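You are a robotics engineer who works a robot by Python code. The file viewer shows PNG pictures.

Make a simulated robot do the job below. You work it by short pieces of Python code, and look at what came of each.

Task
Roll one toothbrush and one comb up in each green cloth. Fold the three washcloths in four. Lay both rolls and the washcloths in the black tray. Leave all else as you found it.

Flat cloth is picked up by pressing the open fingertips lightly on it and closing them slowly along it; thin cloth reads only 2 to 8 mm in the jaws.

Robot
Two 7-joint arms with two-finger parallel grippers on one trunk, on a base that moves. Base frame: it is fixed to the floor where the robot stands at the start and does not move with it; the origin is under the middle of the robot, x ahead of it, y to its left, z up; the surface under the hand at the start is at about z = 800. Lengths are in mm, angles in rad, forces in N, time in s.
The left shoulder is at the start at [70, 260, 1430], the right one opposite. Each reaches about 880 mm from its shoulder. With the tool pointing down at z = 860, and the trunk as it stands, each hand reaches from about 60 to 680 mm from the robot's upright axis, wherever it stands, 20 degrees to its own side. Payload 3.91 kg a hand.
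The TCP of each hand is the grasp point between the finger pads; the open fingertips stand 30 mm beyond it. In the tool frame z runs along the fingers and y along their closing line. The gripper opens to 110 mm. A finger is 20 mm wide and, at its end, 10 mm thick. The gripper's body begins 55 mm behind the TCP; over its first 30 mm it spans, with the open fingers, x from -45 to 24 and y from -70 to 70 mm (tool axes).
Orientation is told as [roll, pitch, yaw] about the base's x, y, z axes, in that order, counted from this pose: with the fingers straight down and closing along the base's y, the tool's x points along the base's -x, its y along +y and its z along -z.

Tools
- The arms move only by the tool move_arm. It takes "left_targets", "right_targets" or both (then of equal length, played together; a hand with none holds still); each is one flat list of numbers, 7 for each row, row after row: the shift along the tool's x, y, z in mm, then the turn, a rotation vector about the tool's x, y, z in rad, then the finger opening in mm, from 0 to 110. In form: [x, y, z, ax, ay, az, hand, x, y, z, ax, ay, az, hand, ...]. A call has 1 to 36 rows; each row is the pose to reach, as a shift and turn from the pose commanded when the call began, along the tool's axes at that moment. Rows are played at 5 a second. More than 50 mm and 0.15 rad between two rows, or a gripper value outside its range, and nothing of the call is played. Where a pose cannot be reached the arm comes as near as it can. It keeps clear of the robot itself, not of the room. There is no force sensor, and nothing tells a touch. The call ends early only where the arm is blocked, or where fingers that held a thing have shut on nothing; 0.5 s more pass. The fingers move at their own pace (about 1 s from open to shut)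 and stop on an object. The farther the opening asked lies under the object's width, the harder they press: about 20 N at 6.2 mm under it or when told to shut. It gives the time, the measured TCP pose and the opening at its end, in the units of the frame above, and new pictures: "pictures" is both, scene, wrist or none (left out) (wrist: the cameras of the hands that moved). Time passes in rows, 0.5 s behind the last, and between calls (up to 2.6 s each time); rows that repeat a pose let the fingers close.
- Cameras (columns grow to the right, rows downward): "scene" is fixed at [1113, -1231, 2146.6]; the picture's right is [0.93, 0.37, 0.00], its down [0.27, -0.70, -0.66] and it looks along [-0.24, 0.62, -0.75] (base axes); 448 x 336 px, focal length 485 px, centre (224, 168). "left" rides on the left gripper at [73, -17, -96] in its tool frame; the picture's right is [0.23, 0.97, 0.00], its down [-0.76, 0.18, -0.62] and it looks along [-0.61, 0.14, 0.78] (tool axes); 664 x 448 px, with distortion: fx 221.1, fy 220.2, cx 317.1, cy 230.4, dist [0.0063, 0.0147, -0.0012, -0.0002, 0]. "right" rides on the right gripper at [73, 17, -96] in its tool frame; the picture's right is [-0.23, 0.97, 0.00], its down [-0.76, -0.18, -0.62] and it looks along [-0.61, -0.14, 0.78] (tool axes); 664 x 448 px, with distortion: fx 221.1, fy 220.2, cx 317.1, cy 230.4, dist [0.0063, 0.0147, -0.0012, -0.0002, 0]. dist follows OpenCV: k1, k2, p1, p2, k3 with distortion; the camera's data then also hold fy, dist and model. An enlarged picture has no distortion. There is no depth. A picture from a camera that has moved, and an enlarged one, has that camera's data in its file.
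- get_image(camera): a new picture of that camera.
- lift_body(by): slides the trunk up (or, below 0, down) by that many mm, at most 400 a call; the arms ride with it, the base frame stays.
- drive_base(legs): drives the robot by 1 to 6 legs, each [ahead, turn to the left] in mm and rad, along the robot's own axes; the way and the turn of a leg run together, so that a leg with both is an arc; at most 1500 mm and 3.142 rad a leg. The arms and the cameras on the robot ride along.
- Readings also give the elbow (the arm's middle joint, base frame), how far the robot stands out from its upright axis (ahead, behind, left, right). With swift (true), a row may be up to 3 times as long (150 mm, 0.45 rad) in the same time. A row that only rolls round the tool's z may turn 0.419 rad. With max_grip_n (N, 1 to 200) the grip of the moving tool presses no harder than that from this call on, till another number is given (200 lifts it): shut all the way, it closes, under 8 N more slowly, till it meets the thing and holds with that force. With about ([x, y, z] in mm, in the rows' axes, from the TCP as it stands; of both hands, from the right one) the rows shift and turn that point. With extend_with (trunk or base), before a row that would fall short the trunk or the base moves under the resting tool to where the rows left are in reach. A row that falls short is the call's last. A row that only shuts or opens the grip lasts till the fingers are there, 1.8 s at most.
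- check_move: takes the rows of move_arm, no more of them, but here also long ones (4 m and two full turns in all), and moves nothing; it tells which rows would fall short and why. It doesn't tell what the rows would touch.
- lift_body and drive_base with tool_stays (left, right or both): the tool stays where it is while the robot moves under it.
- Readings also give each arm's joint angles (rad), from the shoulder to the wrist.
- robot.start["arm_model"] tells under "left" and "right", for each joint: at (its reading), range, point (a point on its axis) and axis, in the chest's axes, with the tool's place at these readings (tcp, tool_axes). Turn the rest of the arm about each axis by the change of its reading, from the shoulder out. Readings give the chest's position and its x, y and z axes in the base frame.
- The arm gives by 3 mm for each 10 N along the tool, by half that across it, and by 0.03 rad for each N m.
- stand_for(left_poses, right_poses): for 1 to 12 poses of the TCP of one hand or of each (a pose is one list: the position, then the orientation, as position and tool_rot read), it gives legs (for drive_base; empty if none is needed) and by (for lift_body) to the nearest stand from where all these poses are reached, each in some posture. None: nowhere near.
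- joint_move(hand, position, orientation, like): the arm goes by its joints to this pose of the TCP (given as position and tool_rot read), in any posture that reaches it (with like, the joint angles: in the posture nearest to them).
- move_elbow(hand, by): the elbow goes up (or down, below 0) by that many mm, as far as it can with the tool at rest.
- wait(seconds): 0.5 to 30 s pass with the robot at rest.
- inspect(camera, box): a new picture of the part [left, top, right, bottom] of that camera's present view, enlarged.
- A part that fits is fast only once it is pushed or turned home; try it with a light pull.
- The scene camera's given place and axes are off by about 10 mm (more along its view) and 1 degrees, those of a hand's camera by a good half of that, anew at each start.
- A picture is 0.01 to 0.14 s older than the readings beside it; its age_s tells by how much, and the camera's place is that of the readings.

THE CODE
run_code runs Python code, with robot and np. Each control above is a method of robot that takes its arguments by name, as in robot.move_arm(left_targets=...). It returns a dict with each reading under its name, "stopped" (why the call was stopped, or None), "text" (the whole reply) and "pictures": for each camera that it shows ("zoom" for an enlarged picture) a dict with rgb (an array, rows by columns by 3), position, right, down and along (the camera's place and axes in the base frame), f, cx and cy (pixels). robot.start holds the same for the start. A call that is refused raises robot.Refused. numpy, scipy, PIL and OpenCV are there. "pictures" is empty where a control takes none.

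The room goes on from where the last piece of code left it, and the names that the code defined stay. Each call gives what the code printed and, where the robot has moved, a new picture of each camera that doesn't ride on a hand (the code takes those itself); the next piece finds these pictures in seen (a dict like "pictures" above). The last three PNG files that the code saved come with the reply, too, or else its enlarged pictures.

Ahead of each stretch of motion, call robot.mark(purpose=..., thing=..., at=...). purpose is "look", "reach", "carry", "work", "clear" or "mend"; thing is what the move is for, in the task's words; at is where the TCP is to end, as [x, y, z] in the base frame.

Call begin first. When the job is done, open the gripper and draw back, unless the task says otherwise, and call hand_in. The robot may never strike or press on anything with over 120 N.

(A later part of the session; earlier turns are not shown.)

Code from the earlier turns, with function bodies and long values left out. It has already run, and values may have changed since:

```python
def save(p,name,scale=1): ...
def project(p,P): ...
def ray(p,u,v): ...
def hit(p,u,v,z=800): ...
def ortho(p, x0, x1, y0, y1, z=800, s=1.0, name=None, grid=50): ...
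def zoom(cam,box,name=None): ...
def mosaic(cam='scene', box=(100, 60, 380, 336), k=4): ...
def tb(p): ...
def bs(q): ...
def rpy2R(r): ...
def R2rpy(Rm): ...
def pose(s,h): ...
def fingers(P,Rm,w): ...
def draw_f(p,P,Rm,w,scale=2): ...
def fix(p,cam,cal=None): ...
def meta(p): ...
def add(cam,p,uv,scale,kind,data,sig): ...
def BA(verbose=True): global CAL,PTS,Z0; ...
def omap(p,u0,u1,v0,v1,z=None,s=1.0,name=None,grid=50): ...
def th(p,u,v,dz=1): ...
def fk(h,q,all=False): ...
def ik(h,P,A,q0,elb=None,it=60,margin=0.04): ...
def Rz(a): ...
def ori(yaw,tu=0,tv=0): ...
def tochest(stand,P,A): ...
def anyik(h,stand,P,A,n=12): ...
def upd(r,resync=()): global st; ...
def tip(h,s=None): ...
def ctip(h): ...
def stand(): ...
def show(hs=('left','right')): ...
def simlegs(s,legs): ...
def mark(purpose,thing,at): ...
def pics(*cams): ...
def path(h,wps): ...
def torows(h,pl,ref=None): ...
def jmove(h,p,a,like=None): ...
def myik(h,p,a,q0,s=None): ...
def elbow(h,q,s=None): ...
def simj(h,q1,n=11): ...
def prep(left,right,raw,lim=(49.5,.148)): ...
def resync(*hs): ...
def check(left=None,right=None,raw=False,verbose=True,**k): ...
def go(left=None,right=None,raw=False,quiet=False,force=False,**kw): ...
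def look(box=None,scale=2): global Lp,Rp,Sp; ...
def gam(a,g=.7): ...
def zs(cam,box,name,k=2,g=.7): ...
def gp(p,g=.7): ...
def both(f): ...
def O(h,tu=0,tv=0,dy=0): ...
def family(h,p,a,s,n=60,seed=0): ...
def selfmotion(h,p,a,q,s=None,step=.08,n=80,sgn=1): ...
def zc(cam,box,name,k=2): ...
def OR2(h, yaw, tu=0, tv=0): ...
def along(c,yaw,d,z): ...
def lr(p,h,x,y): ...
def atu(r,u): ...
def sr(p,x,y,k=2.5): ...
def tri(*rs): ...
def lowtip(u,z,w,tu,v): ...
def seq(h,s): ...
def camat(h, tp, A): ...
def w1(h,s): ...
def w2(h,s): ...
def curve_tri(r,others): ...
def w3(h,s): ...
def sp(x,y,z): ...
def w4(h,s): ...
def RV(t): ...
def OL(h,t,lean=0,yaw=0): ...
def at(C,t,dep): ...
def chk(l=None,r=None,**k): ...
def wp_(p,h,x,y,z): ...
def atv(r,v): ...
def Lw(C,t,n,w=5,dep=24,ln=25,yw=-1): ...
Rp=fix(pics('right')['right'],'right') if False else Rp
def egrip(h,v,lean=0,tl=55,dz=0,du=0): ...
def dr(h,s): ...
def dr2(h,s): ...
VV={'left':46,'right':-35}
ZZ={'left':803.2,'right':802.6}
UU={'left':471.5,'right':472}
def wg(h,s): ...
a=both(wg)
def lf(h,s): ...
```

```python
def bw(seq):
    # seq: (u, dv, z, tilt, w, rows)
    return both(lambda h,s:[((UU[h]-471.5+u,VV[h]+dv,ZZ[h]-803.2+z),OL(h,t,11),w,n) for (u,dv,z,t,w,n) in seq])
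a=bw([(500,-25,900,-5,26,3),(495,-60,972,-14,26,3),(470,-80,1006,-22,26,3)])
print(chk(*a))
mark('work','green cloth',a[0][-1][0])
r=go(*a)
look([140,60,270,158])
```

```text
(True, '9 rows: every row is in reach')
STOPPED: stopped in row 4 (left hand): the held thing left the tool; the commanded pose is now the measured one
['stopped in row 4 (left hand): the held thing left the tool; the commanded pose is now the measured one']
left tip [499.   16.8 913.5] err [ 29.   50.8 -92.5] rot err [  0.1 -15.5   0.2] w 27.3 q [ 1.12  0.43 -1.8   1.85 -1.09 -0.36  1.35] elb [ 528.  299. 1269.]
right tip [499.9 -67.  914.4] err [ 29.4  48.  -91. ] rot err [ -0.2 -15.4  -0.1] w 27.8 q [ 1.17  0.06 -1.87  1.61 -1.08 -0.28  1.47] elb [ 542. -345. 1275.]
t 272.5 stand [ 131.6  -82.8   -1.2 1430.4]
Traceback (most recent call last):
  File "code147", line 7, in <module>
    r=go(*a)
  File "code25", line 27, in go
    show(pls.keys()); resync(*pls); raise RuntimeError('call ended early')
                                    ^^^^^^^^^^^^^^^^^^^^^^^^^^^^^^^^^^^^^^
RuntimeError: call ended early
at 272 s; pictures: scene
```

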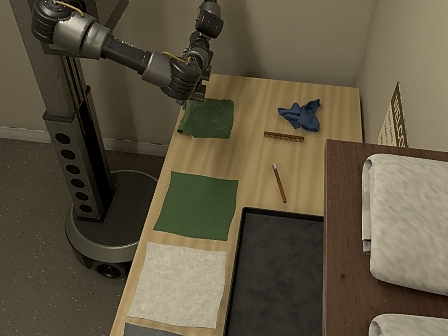

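```python
look([150,85,255,164])
show()
```

```text
left tip [499.   16.8 913.5] err [0. 0. 0.] rot err [0. 0. 0.] w 27.3 q [ 1.12  0.43 -1.8   1.85 -1.09 -0.36  1.35] elb [ 528.  299. 1269.]
right tip [499.9 -67.  914.4] err [0. 0. 0.] rot err [0. 0. 0.] w 27.8 q [ 1.17  0.06 -1.87  1.61 -1.08 -0.28  1.47] elb [ 542. -345. 1275.]
t 272.5 stand [ 131.6  -82.8   -1.2 1430.4]
at 272 s; pictures: a.png, b.png, c.png
```

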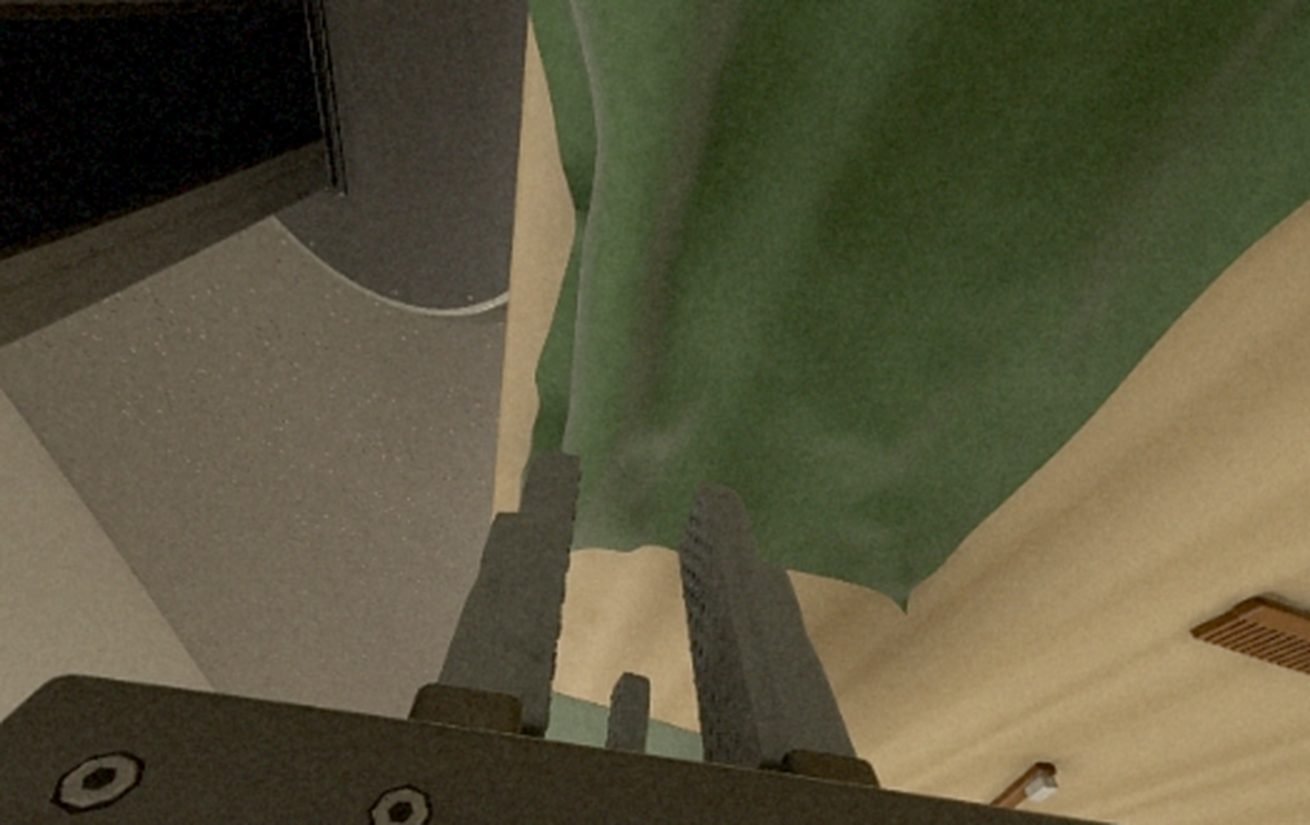

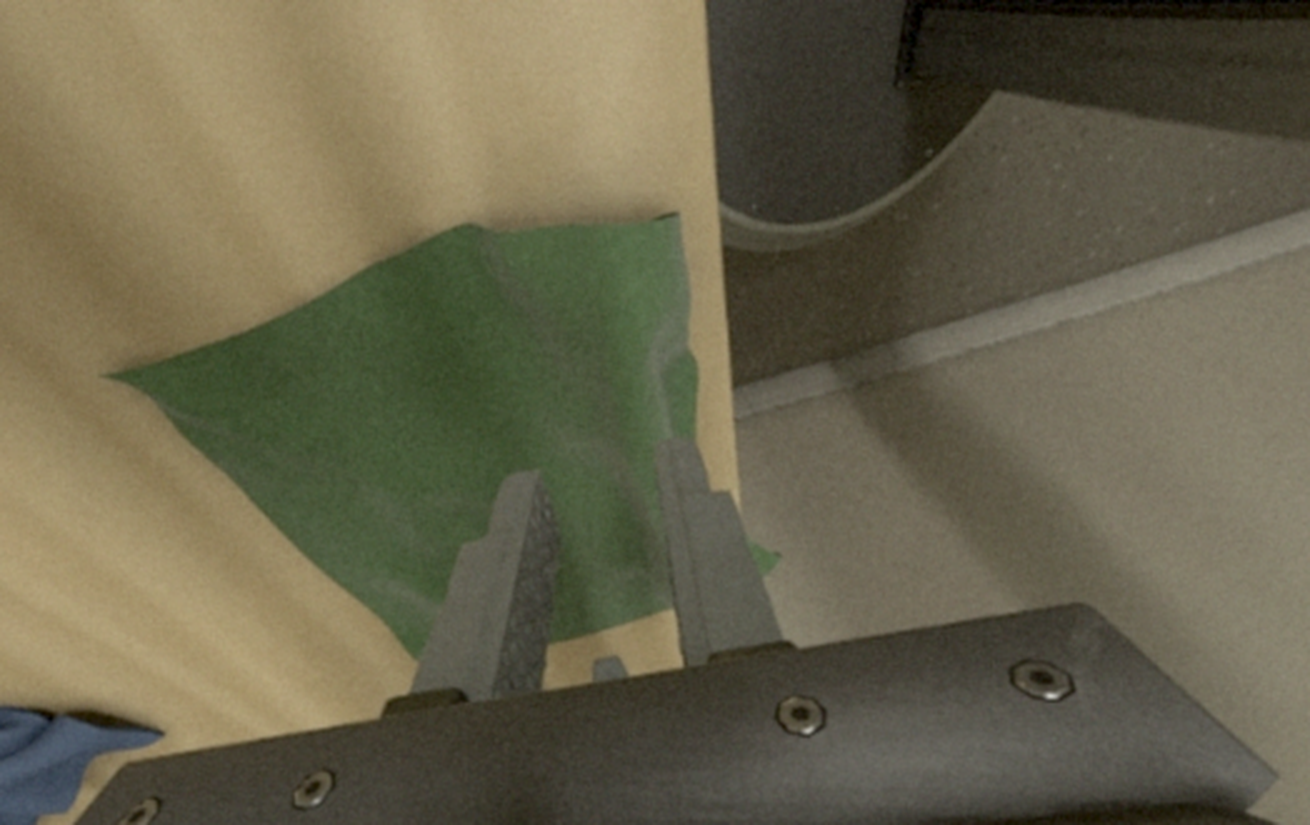

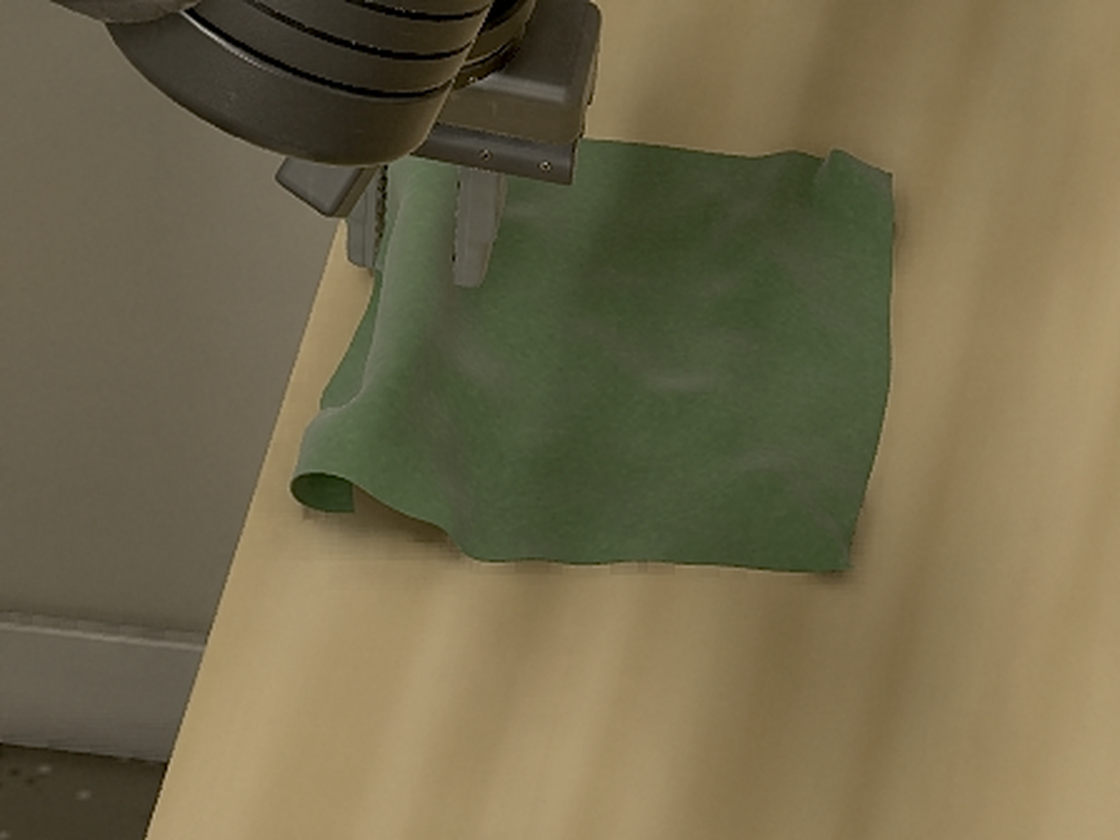

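```python
zl=zc('left',[230,0,450,240],'a.png',2)
zr=zc('right',[200,60,420,300],'b.png',2)
zz=zc('scene',[170,95,215,145],'c.png',2)
print(zl['rgb'].shape,zz['rgb'].shape)
```

```text
(447, 664, 3) (336, 448, 3)
at 272 s; pictures: a.png, b.png, c.png
```

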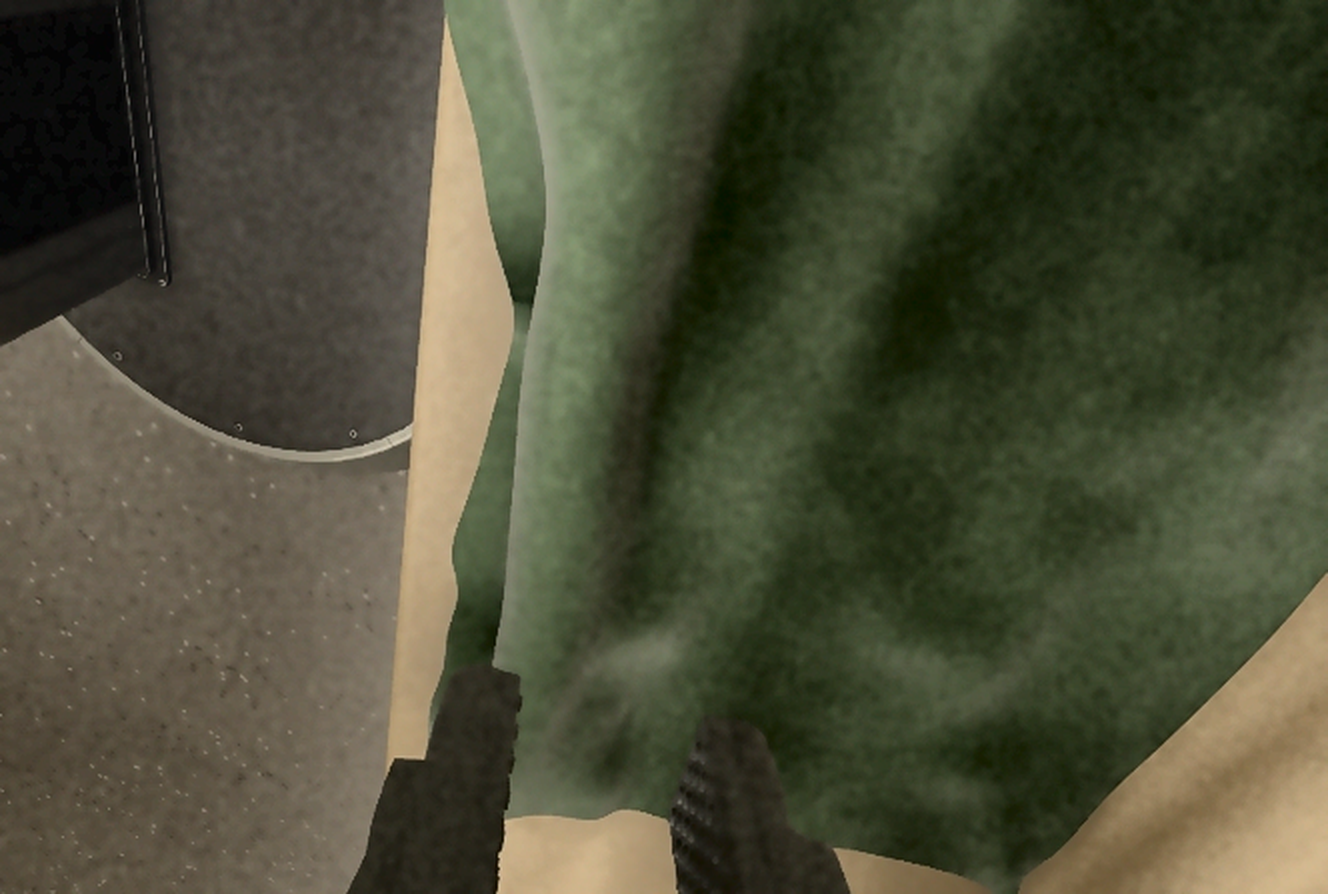

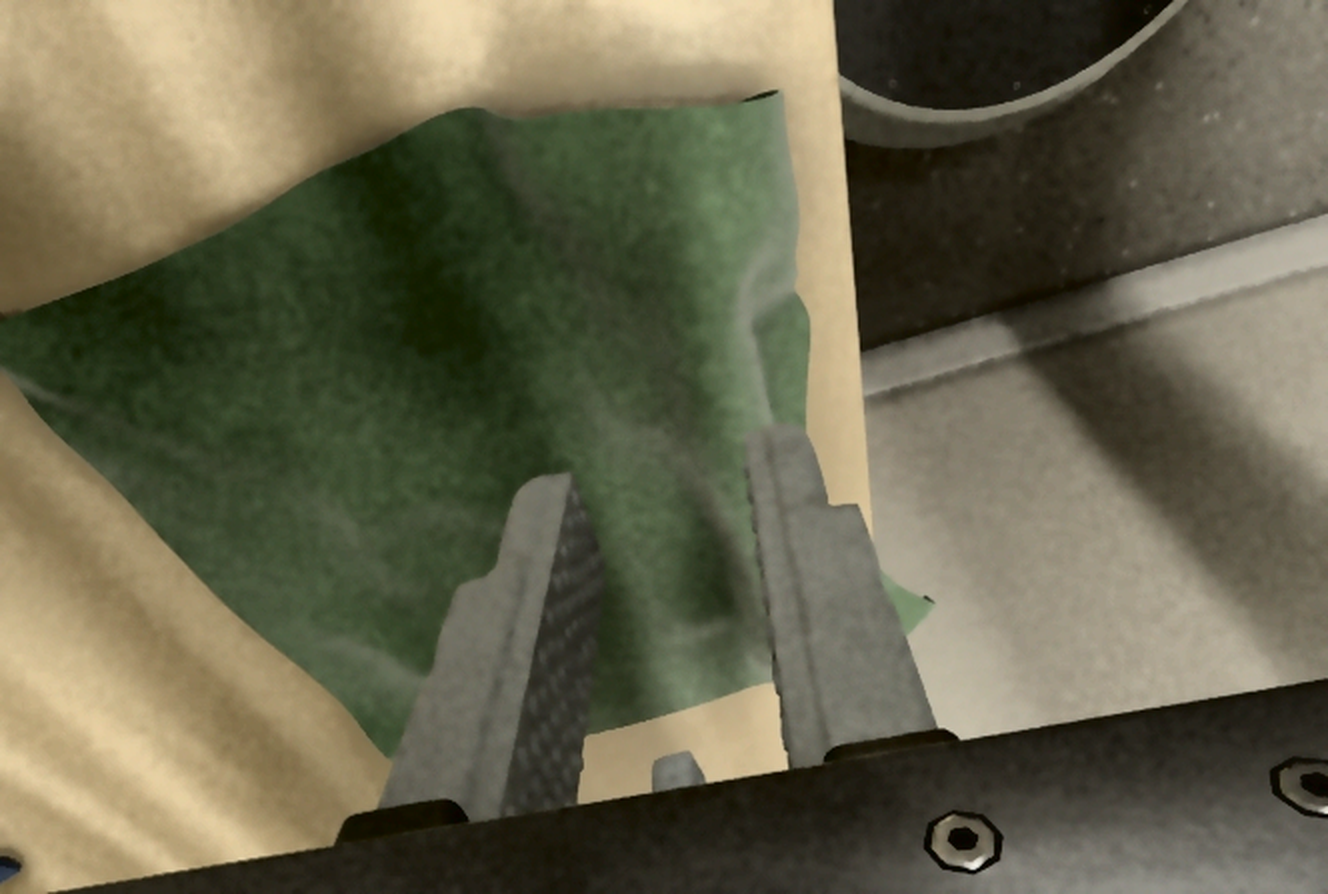

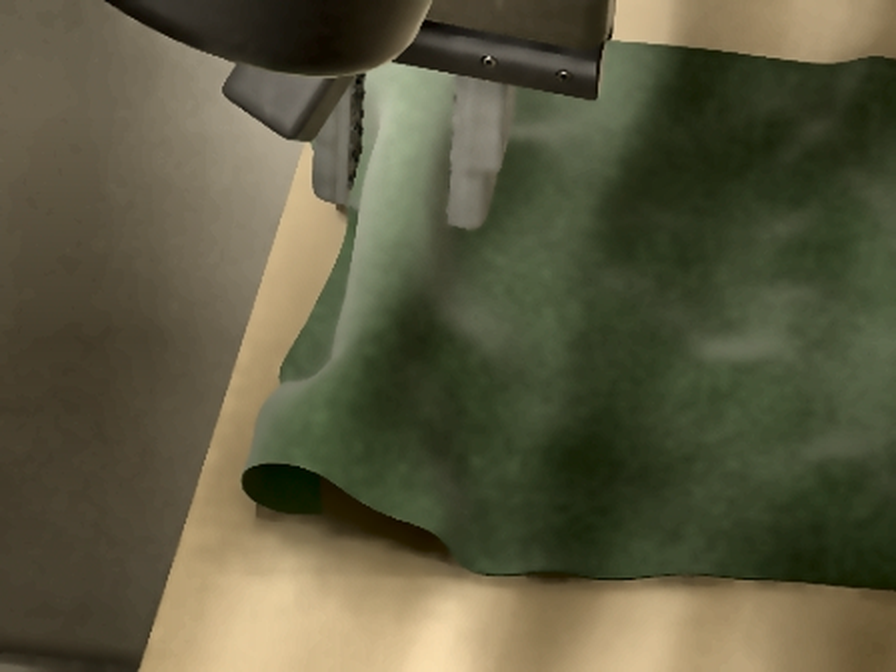

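```python
look([150,85,255,164])
print('scene far-right',sp(850,570,801),'far-left',sp(893,175,802),'far mid',sp(888,380,801))
print('right edge',sp(480,560,801),'loop bottom',sp(330,512,801),'lip end',sp(353,512,801),'near edge',sp(322,405,801),sp(370,300,801))
print('left edge',sp(600,141,801),sp(760,157,801))
print('R cam: near-left corner',wp_(Rp,'right',778,555,797),'far-right',wp_(Rp,'right',105,376,801),'near',wp_(Rp,'right',696,365,801))
print('L cam: far right',wp_(Lp,'left',905,610,801),'near',wp_(Lp,'left',575,210,801),wp_(Lp,'left',537,375,801),wp_(Lp,'left',530,20,801))
M=fix(mosaic('scene',(150,70,330,230),4),'scene')
omap(gp(M),400,1050,-330,330,801,1.6,'c.png',50);
```

```text
scene far-right [662.4 -90.  801. ] far-left [649.3 134.9 802. ] far mid [662.9  15.5 801. ]
right edge [ 525.4 -105.6  801. ] loop bottom [465.1 -88.9 801. ] lip end [473.6 -87.6 801. ] near edge [450.2 -31.5 801. ] [456.6  30.4 801. ]
left edge [529.5 138.8 801. ] [594.8 138.9 801. ]
R cam: near-left corner [412.9 117.9 797. ] far-right [668.3 -92.3 801. ] near [449.8 -28.1 801. ]
L cam: far right [665.9 -96.8 801. ] near [455.2  40.8 801. ] [449.2 -23.2 801. ] [435.5  81.3 801. ]
at 272 s; pictures: a.png, b.png, c.png
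```

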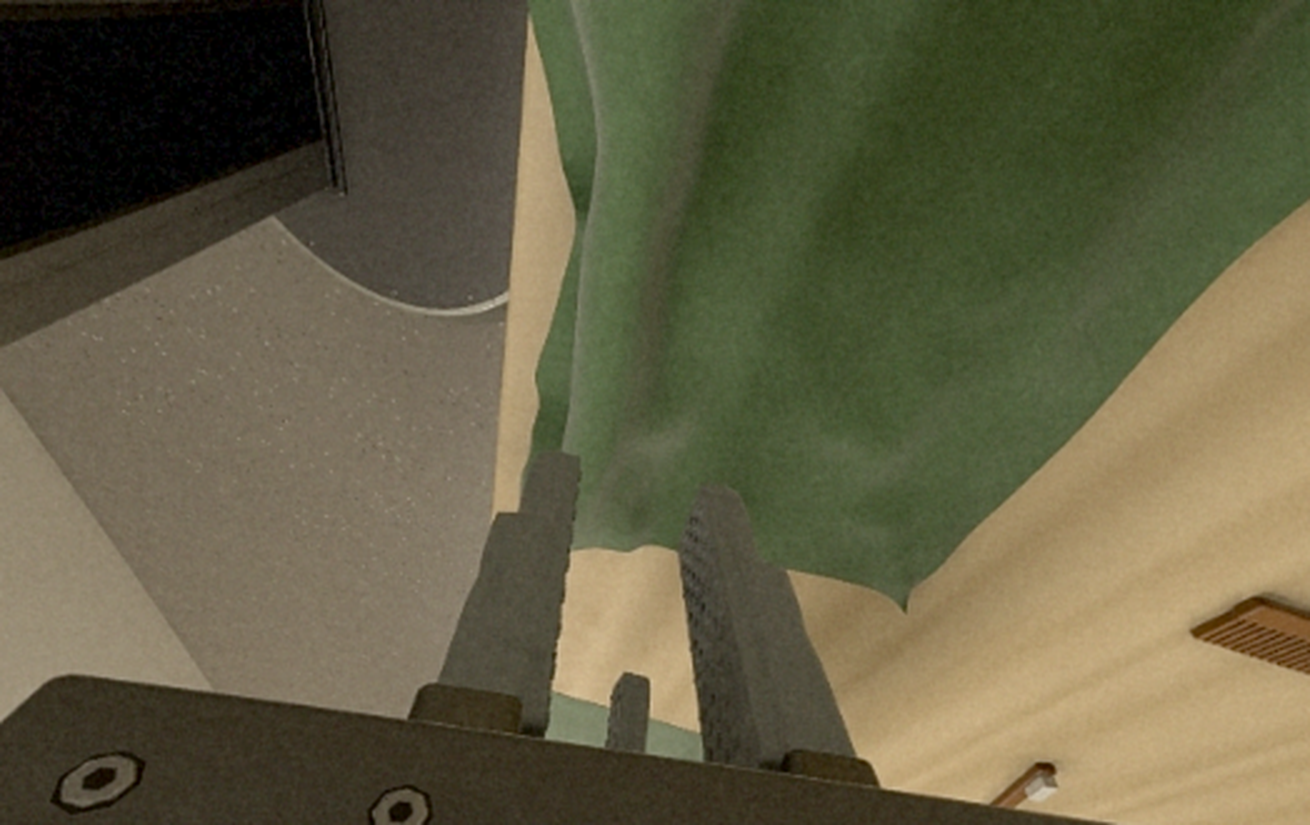

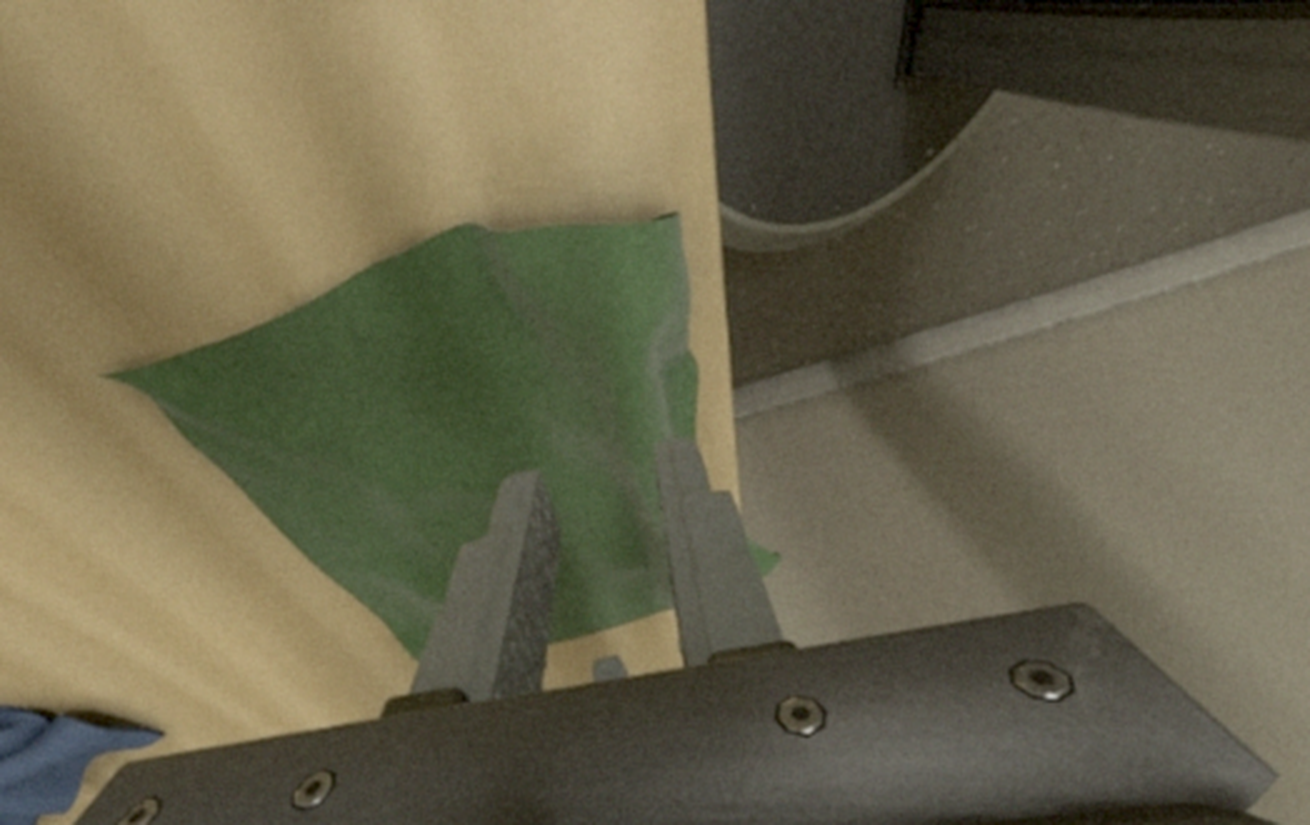

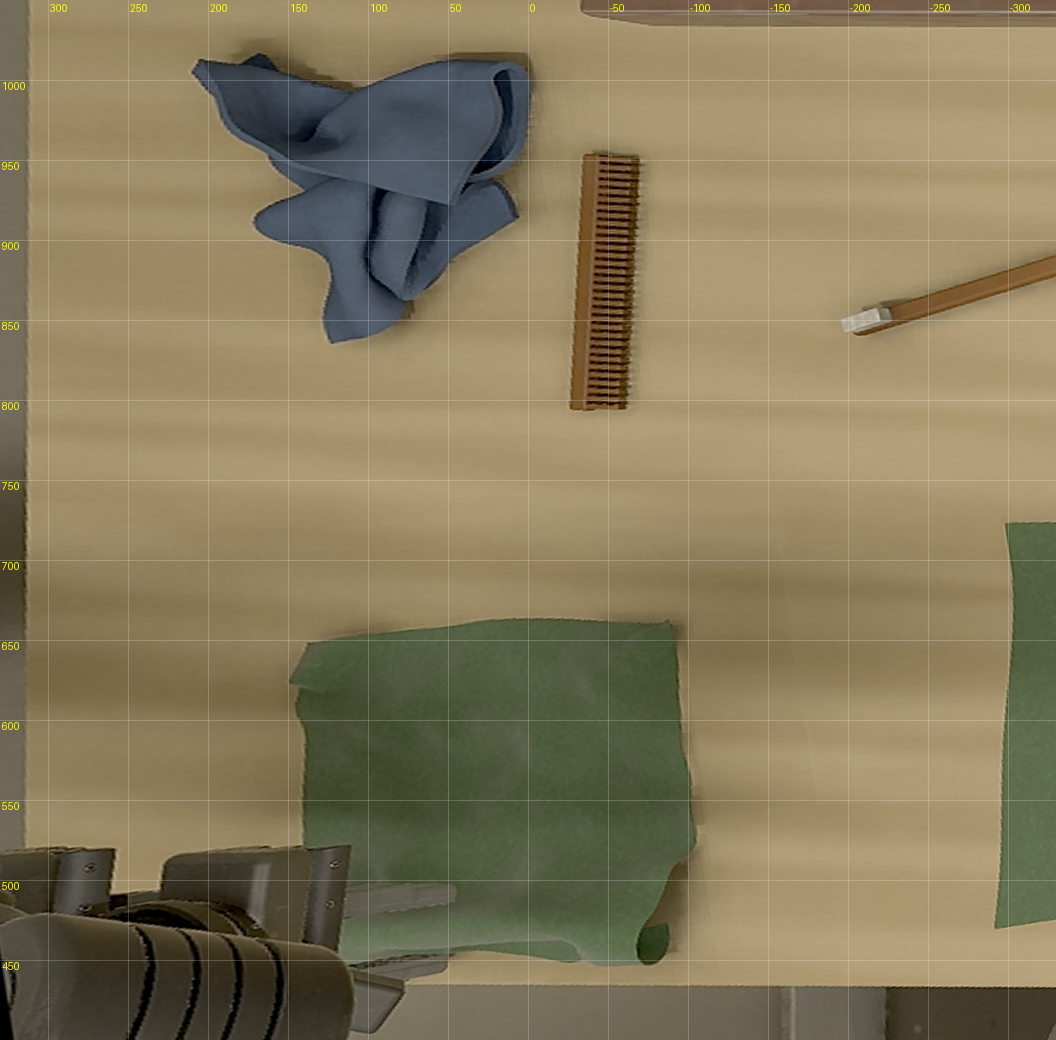

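```python
V={'left':98,'right':-58}
def P1(h,s):
    A=OL(h,0,8); v=V[h]
    return [((600,v,850),A,20,4),((622,v,812),A,20,2),((622,v,800.9),A,20,2)]
def P2(h,s):
    A=OL(h,0,8); v=V[h]
    return [((630,v,800.9),A,20,1),((735,v,800.9),A,20,7),((742,v,800.9),A,20,1)]
print(chk(*both(lambda h,s:P1(h,s)+P2(h,s))))
mark('mend','green cloth',(742,20,801))
go(*both(lambda h,s:P1(h,s)+P2(h,s)),max_grip_n=8)
look([150,85,275,179])
```

```text
(False, "17 rows: right hand would fall short: row 13, 14, 15, 16, 17 (row 13: the arm would meet the robot's body; short by 18.0 mm and 0.0 rad; the last pose is in reach with the trunk moved by -200.0 mm; with extend_with the robot looks for a place from which the rows are in reach)")
17 rows: right hand would fall short: row 13, 14, 15, 16, 17 (row 13: the arm would meet the robot's body; short by 18.0 mm and 0.0 rad; the last pose is in reach with the trunk moved by -200.0 mm; with extend_with the robot looks for a place from which the rows are in reach)
Traceback (most recent call last):
  File "code153", line 10, in <module>
    go(*both(lambda h,s:P1(h,s)+P2(h,s)),max_grip_n=8)
    ~~^^^^^^^^^^^^^^^^^^^^^^^^^^^^^^^^^^^^^^^^^^^^^^^^
  File "code25", line 16, in go
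    check(pls.get('left'),pls.get('right'),True); raise RuntimeError('not in reach, nothing moved')
                                                  ^^^^^^^^^^^^^^^^^^^^^^^^^^^^^^^^^^^^^^^^^^^^^^^^^
RuntimeError: not in reach, nothing moved
at 272 s; pictures: scene
```

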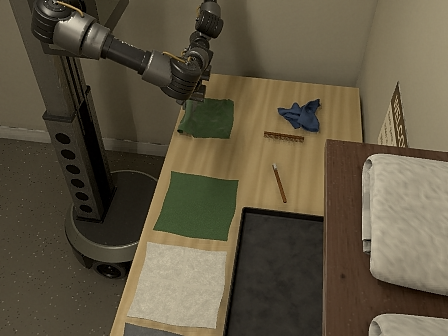

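```python
for ln in (8,12,16):
  for t in (0,8,15):
    def P(h,s):
        A=OL(h,t,ln); v=V[h]
        return [((600,v,850),A,20,4),((622,v,812),A,20,2),((622,v,802),A,20,2),((742,v,802),A,20,7)]
    print(ln,t,chk(*both(P))[1][:130])
```

```text
8 0 15 rows: right hand would fall short: row 13, 14, 15 (row 13: the arm would meet the robot's body; short by 11.0 mm and 0.0 rad; t
8 8 15 rows: right hand would fall short: row 14, 15 (row 14: the arm would meet the robot's body; short by 4.0 mm and 0.0 rad; the la
8 15 16 rows: right hand would fall short: row 16 (row 16: the arm would meet the robot's body; short by 9.0 mm and 0.0 rad; the last p
12 0 15 rows: right hand would fall short: row 14, 15 (row 14: the arm would meet the robot's body; short by 26.0 mm and 0.0 rad; the l
12 8 15 rows: right hand would fall short: row 15 (row 15: the arm would meet the robot's body; short by 26.0 mm and 0.0 rad; the last 
12 15 15 rows: right hand would fall short: row 15 (row 15: the arm would meet the robot's body; short by 13.0 mm and 0.0 rad; the last 
16 0 15 rows: right hand would fall short: row 14, 15 (row 14: joint 3 at its end (1 is at the shoulder); short by 24.0 mm and 0.0 rad;
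16 8 15 rows: right hand would fall short: row 15 (row 15: joint 3 at its end (1 is at the shoulder); short by 21.0 mm and 0.0 rad; the
16 15 16 rows: every row is in reach
at 272 s; pictures: scene
```

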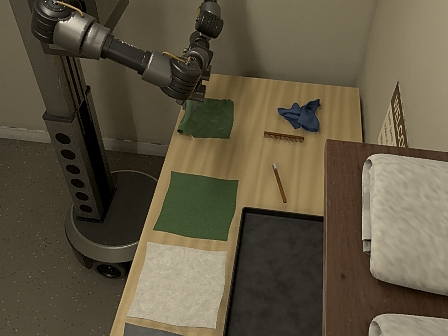

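```python
V={'left':98,'right':-66}
def P(h,s):
    A=OL(h,4,16); v=V[h]; z=802.6
    return [((582,v,850),A,12,4),((598,v,813),A,12,2),((598,v,z),A,12,2),((606,v,z),A,12,1),((716,v,z),A,12,7),((722,v,z),A,12,1)]
ok,t=chk(*both(P)); print(t)
if ok:
    mark('mend','green cloth',(722,16,802))
    go(*both(P),max_grip_n=8)
    look([150,85,275,179])
```

```text
17 rows: right hand would fall short: row 16, 17 (row 16: joint 3 at its end (1 is at the shoulder); short by 7.0 mm and 0.0 rad; the last pose is in reach with the trunk moved by -100.0 mm; with extend_with the robot looks for a place from which the rows are in reach)
at 272 s; pictures: scene
```

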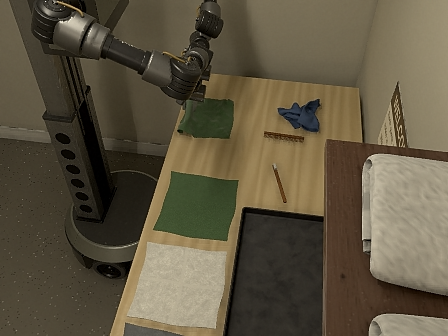

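```python
V={'left':98,'right':-66}
def P(h,s):
    A=OL(h,10,16); v=V[h]; z=803.6
    return [((582,v,850),A,4,4),((598,v,814),A,4,2),((598,v,z),A,4,2),((606,v,z),A,4,1),((716,v,z),A,4,7),((722,v,z),A,4,1)]
ok,t=chk(*both(P)); print(t)
if ok:
    mark('mend','green cloth',(722,16,802))
    go(*both(P),max_grip_n=8)
    look([150,85,275,179])
```

```text
17 rows: every row is in reach
left tip [721.1  98.4 805.3] err [-0.9  0.4  1.7] rot err [-0.2 -0.  -0.1] w 3.9 q [ 1.01  0.36 -1.79  0.91 -0.62 -0.02  0.52] elb [ 514.  276. 1231.]
right tip [721.7 -65.6 805.7] err [-0.3  0.4  2.1] rot err [ 0.1  0.2 -0. ] w 4.7 q [ 0.98 -0.29 -2.19  0.25 -0.58  0.28  0.83] elb [ 484. -217. 1219.]
t 276.5 stand [ 130.8  -82.    -1.2 1430.8]
wall s 16.7
at 277 s; pictures: scene, a.png, b.png, c.png
```

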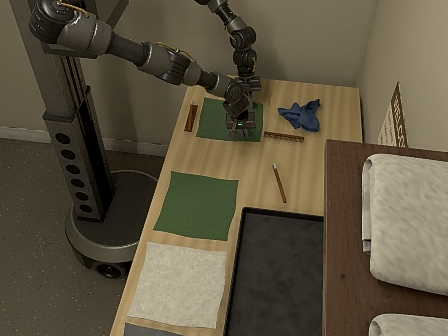

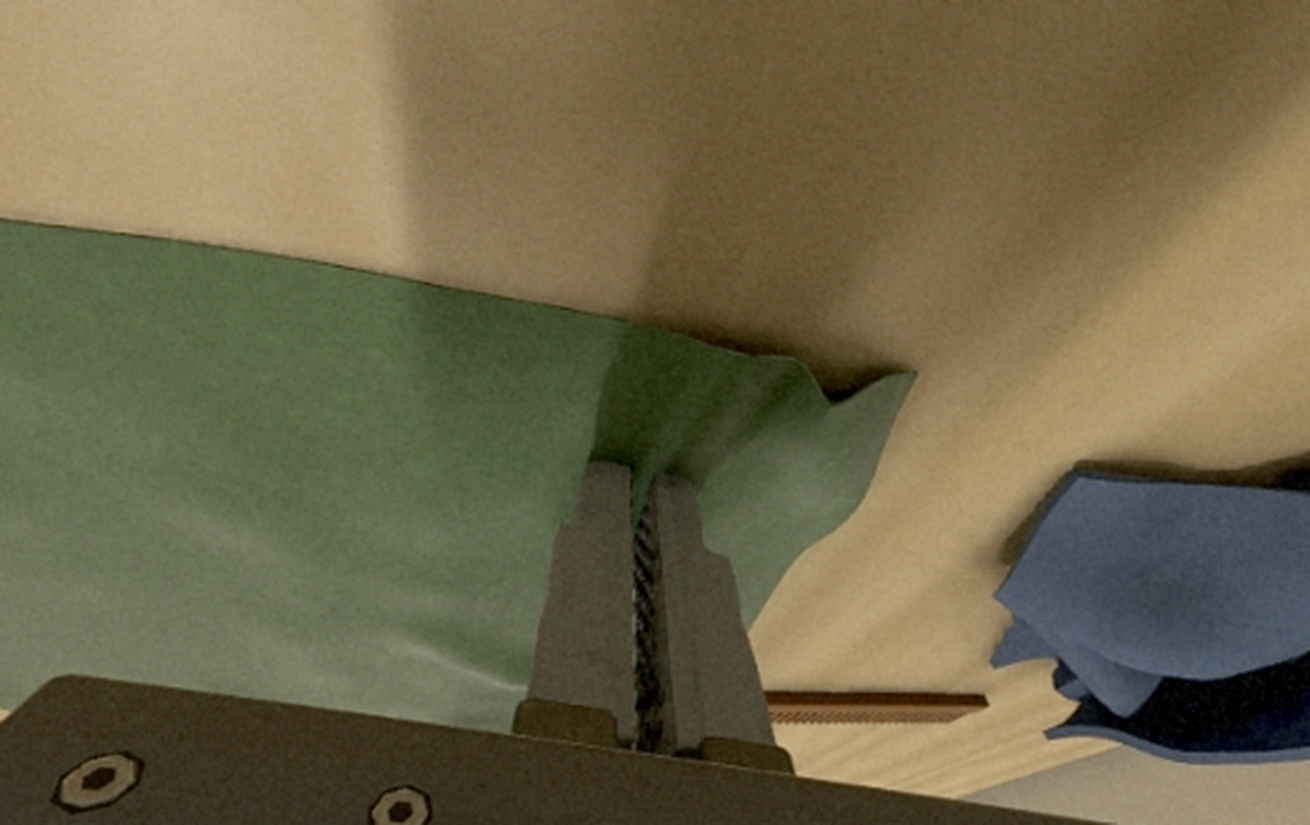

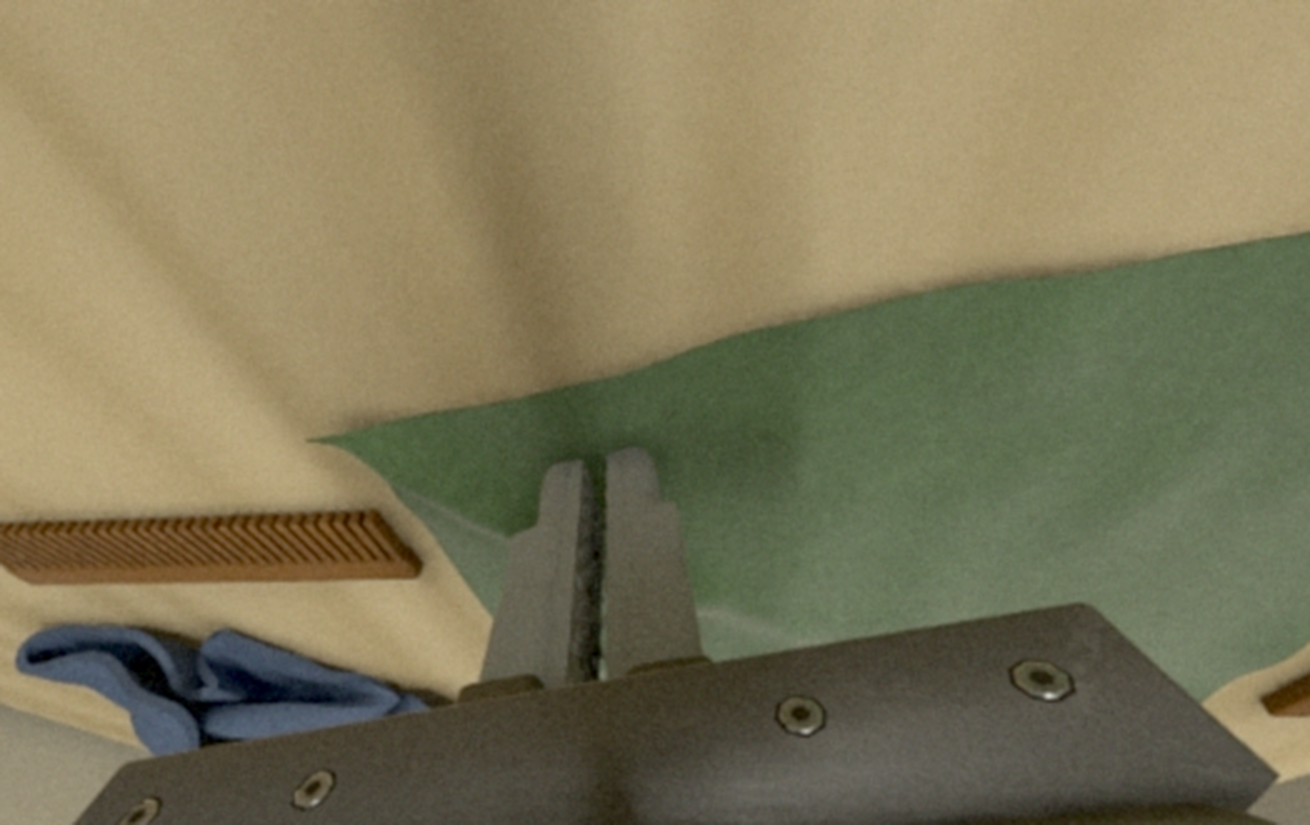

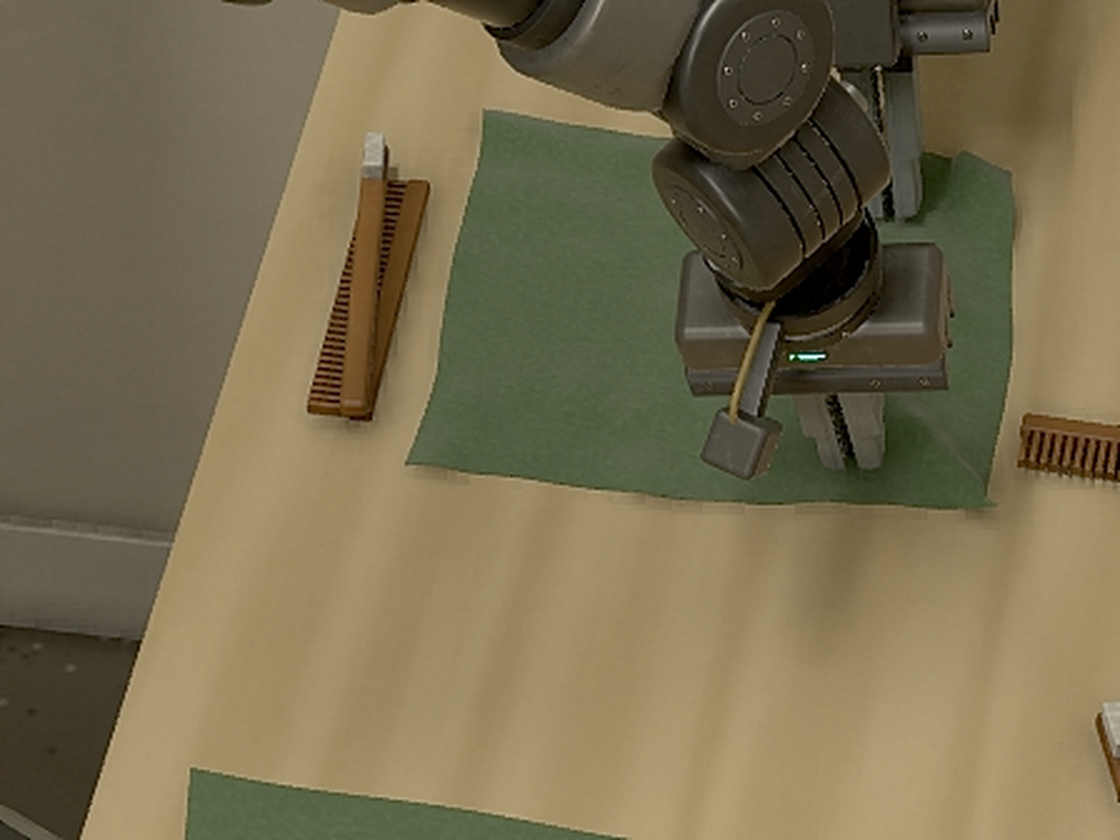

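```python
print('cloth',sp(484,110,801),sp(406,463,801),sp(995,505,801),sp(1012,172,802),'near mid',sp(447,290,801),sp(435,390,801))
print('comb top corners',sp(307,405,807.5),sp(372,412,807.5),sp(431,182,807.5))
print('brush',sp(354,408,815.5),sp(373,182,815.5),sp(374,135,823))
Z=zs('scene',[175,95,215,140],'a.png',2.5)
M=fix(mosaic('scene',(150,70,330,230),4),'scene')
omap(gp(M),420,820,-150,200,807,2.6,'c.png',25);
```

```text
cloth [518.8 143.6 801. ] [ 525.6 -100.6  801. ] [786.9 -87.3 801. ] [774.4 135.9 802. ] near mid [523.7  14.3 801. ] [530.1 -52.4 801. ]
comb top corners [476.6 -77.4 807.5] [506.2 -77.5 807.5] [504.5  80.4 807.5]
brush [499.7 -84.3 815.5] [479.5  67.1 815.5] [475.7  91.8 823. ]
at 277 s; pictures: a.png, c.png
```

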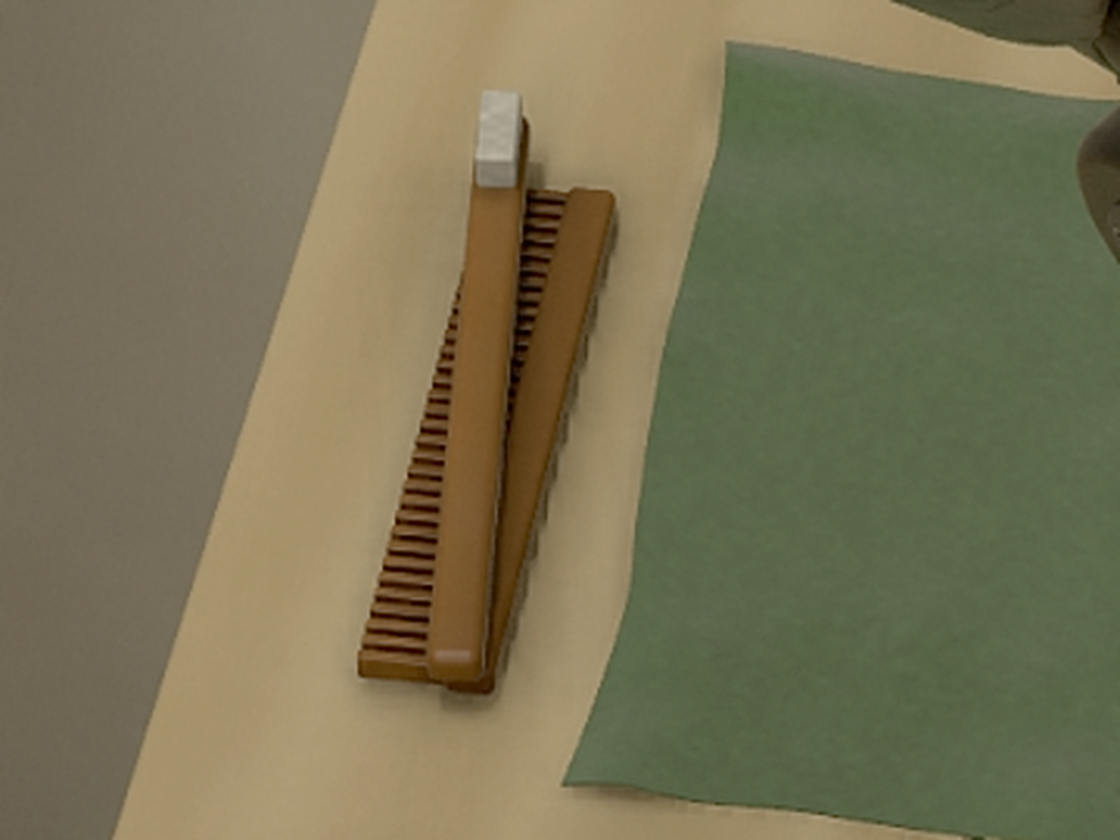

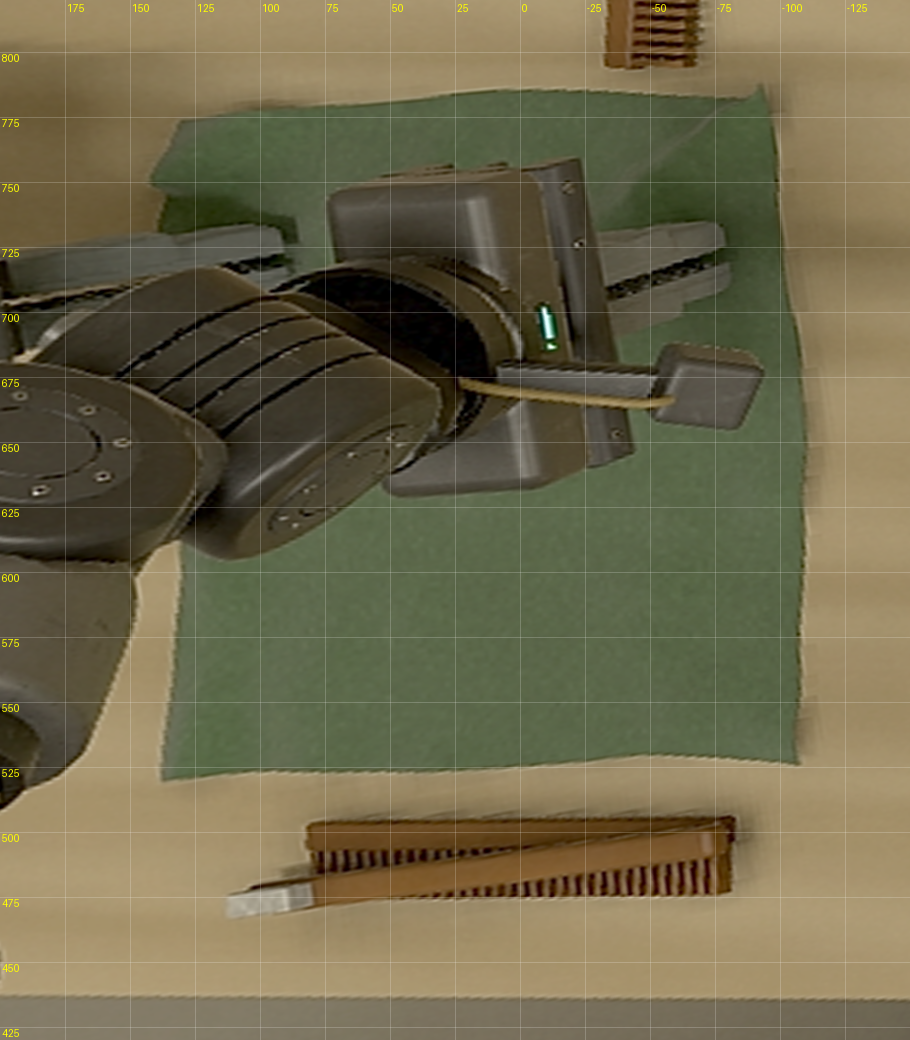

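```python
AL=OL('left',0,0); AR=OL('right',4,16)
L=[((715,98,825),OL('left',9,15),10,2),((560,30,865),OL('left',2,3),44,5),((495,2,842),AL,46,3),((491,1,822),AL,46,2)]
R=[((715,-68,825),OL('right',9,16),4,2),((600,-135,870),AR,4,5),((570,-150,870),AR,4,3)]
print(chk(L,R))
mark('mend','comb and toothbrush',(491,1,802))
go(L,R)
look([150,85,275,179])
```

```text
(True, '12 rows: every row is in reach')
left tip [490.5   0.6 822.3] err [-0.5 -0.4  0.3] rot err [-0.2 -0.   0. ] w 47.1 q [ 0.96  0.22 -1.87  1.56 -1.11 -0.59  1.32] elb [ 511.  222. 1208.]
right tip [ 569.1 -149.8  869.3] err [-0.9  0.2 -0.7] rot err [-0.   0.1  0. ] w 4.4 q [ 1.1   0.32 -1.88  1.58 -0.8  -0.39  1.06] elb [ 517. -443. 1255.]
t 280.1 stand [ 131.6  -81.9   -1.2 1430.9]
wall s 7.2
at 280 s; pictures: scene, a.png, b.png, c.png
```

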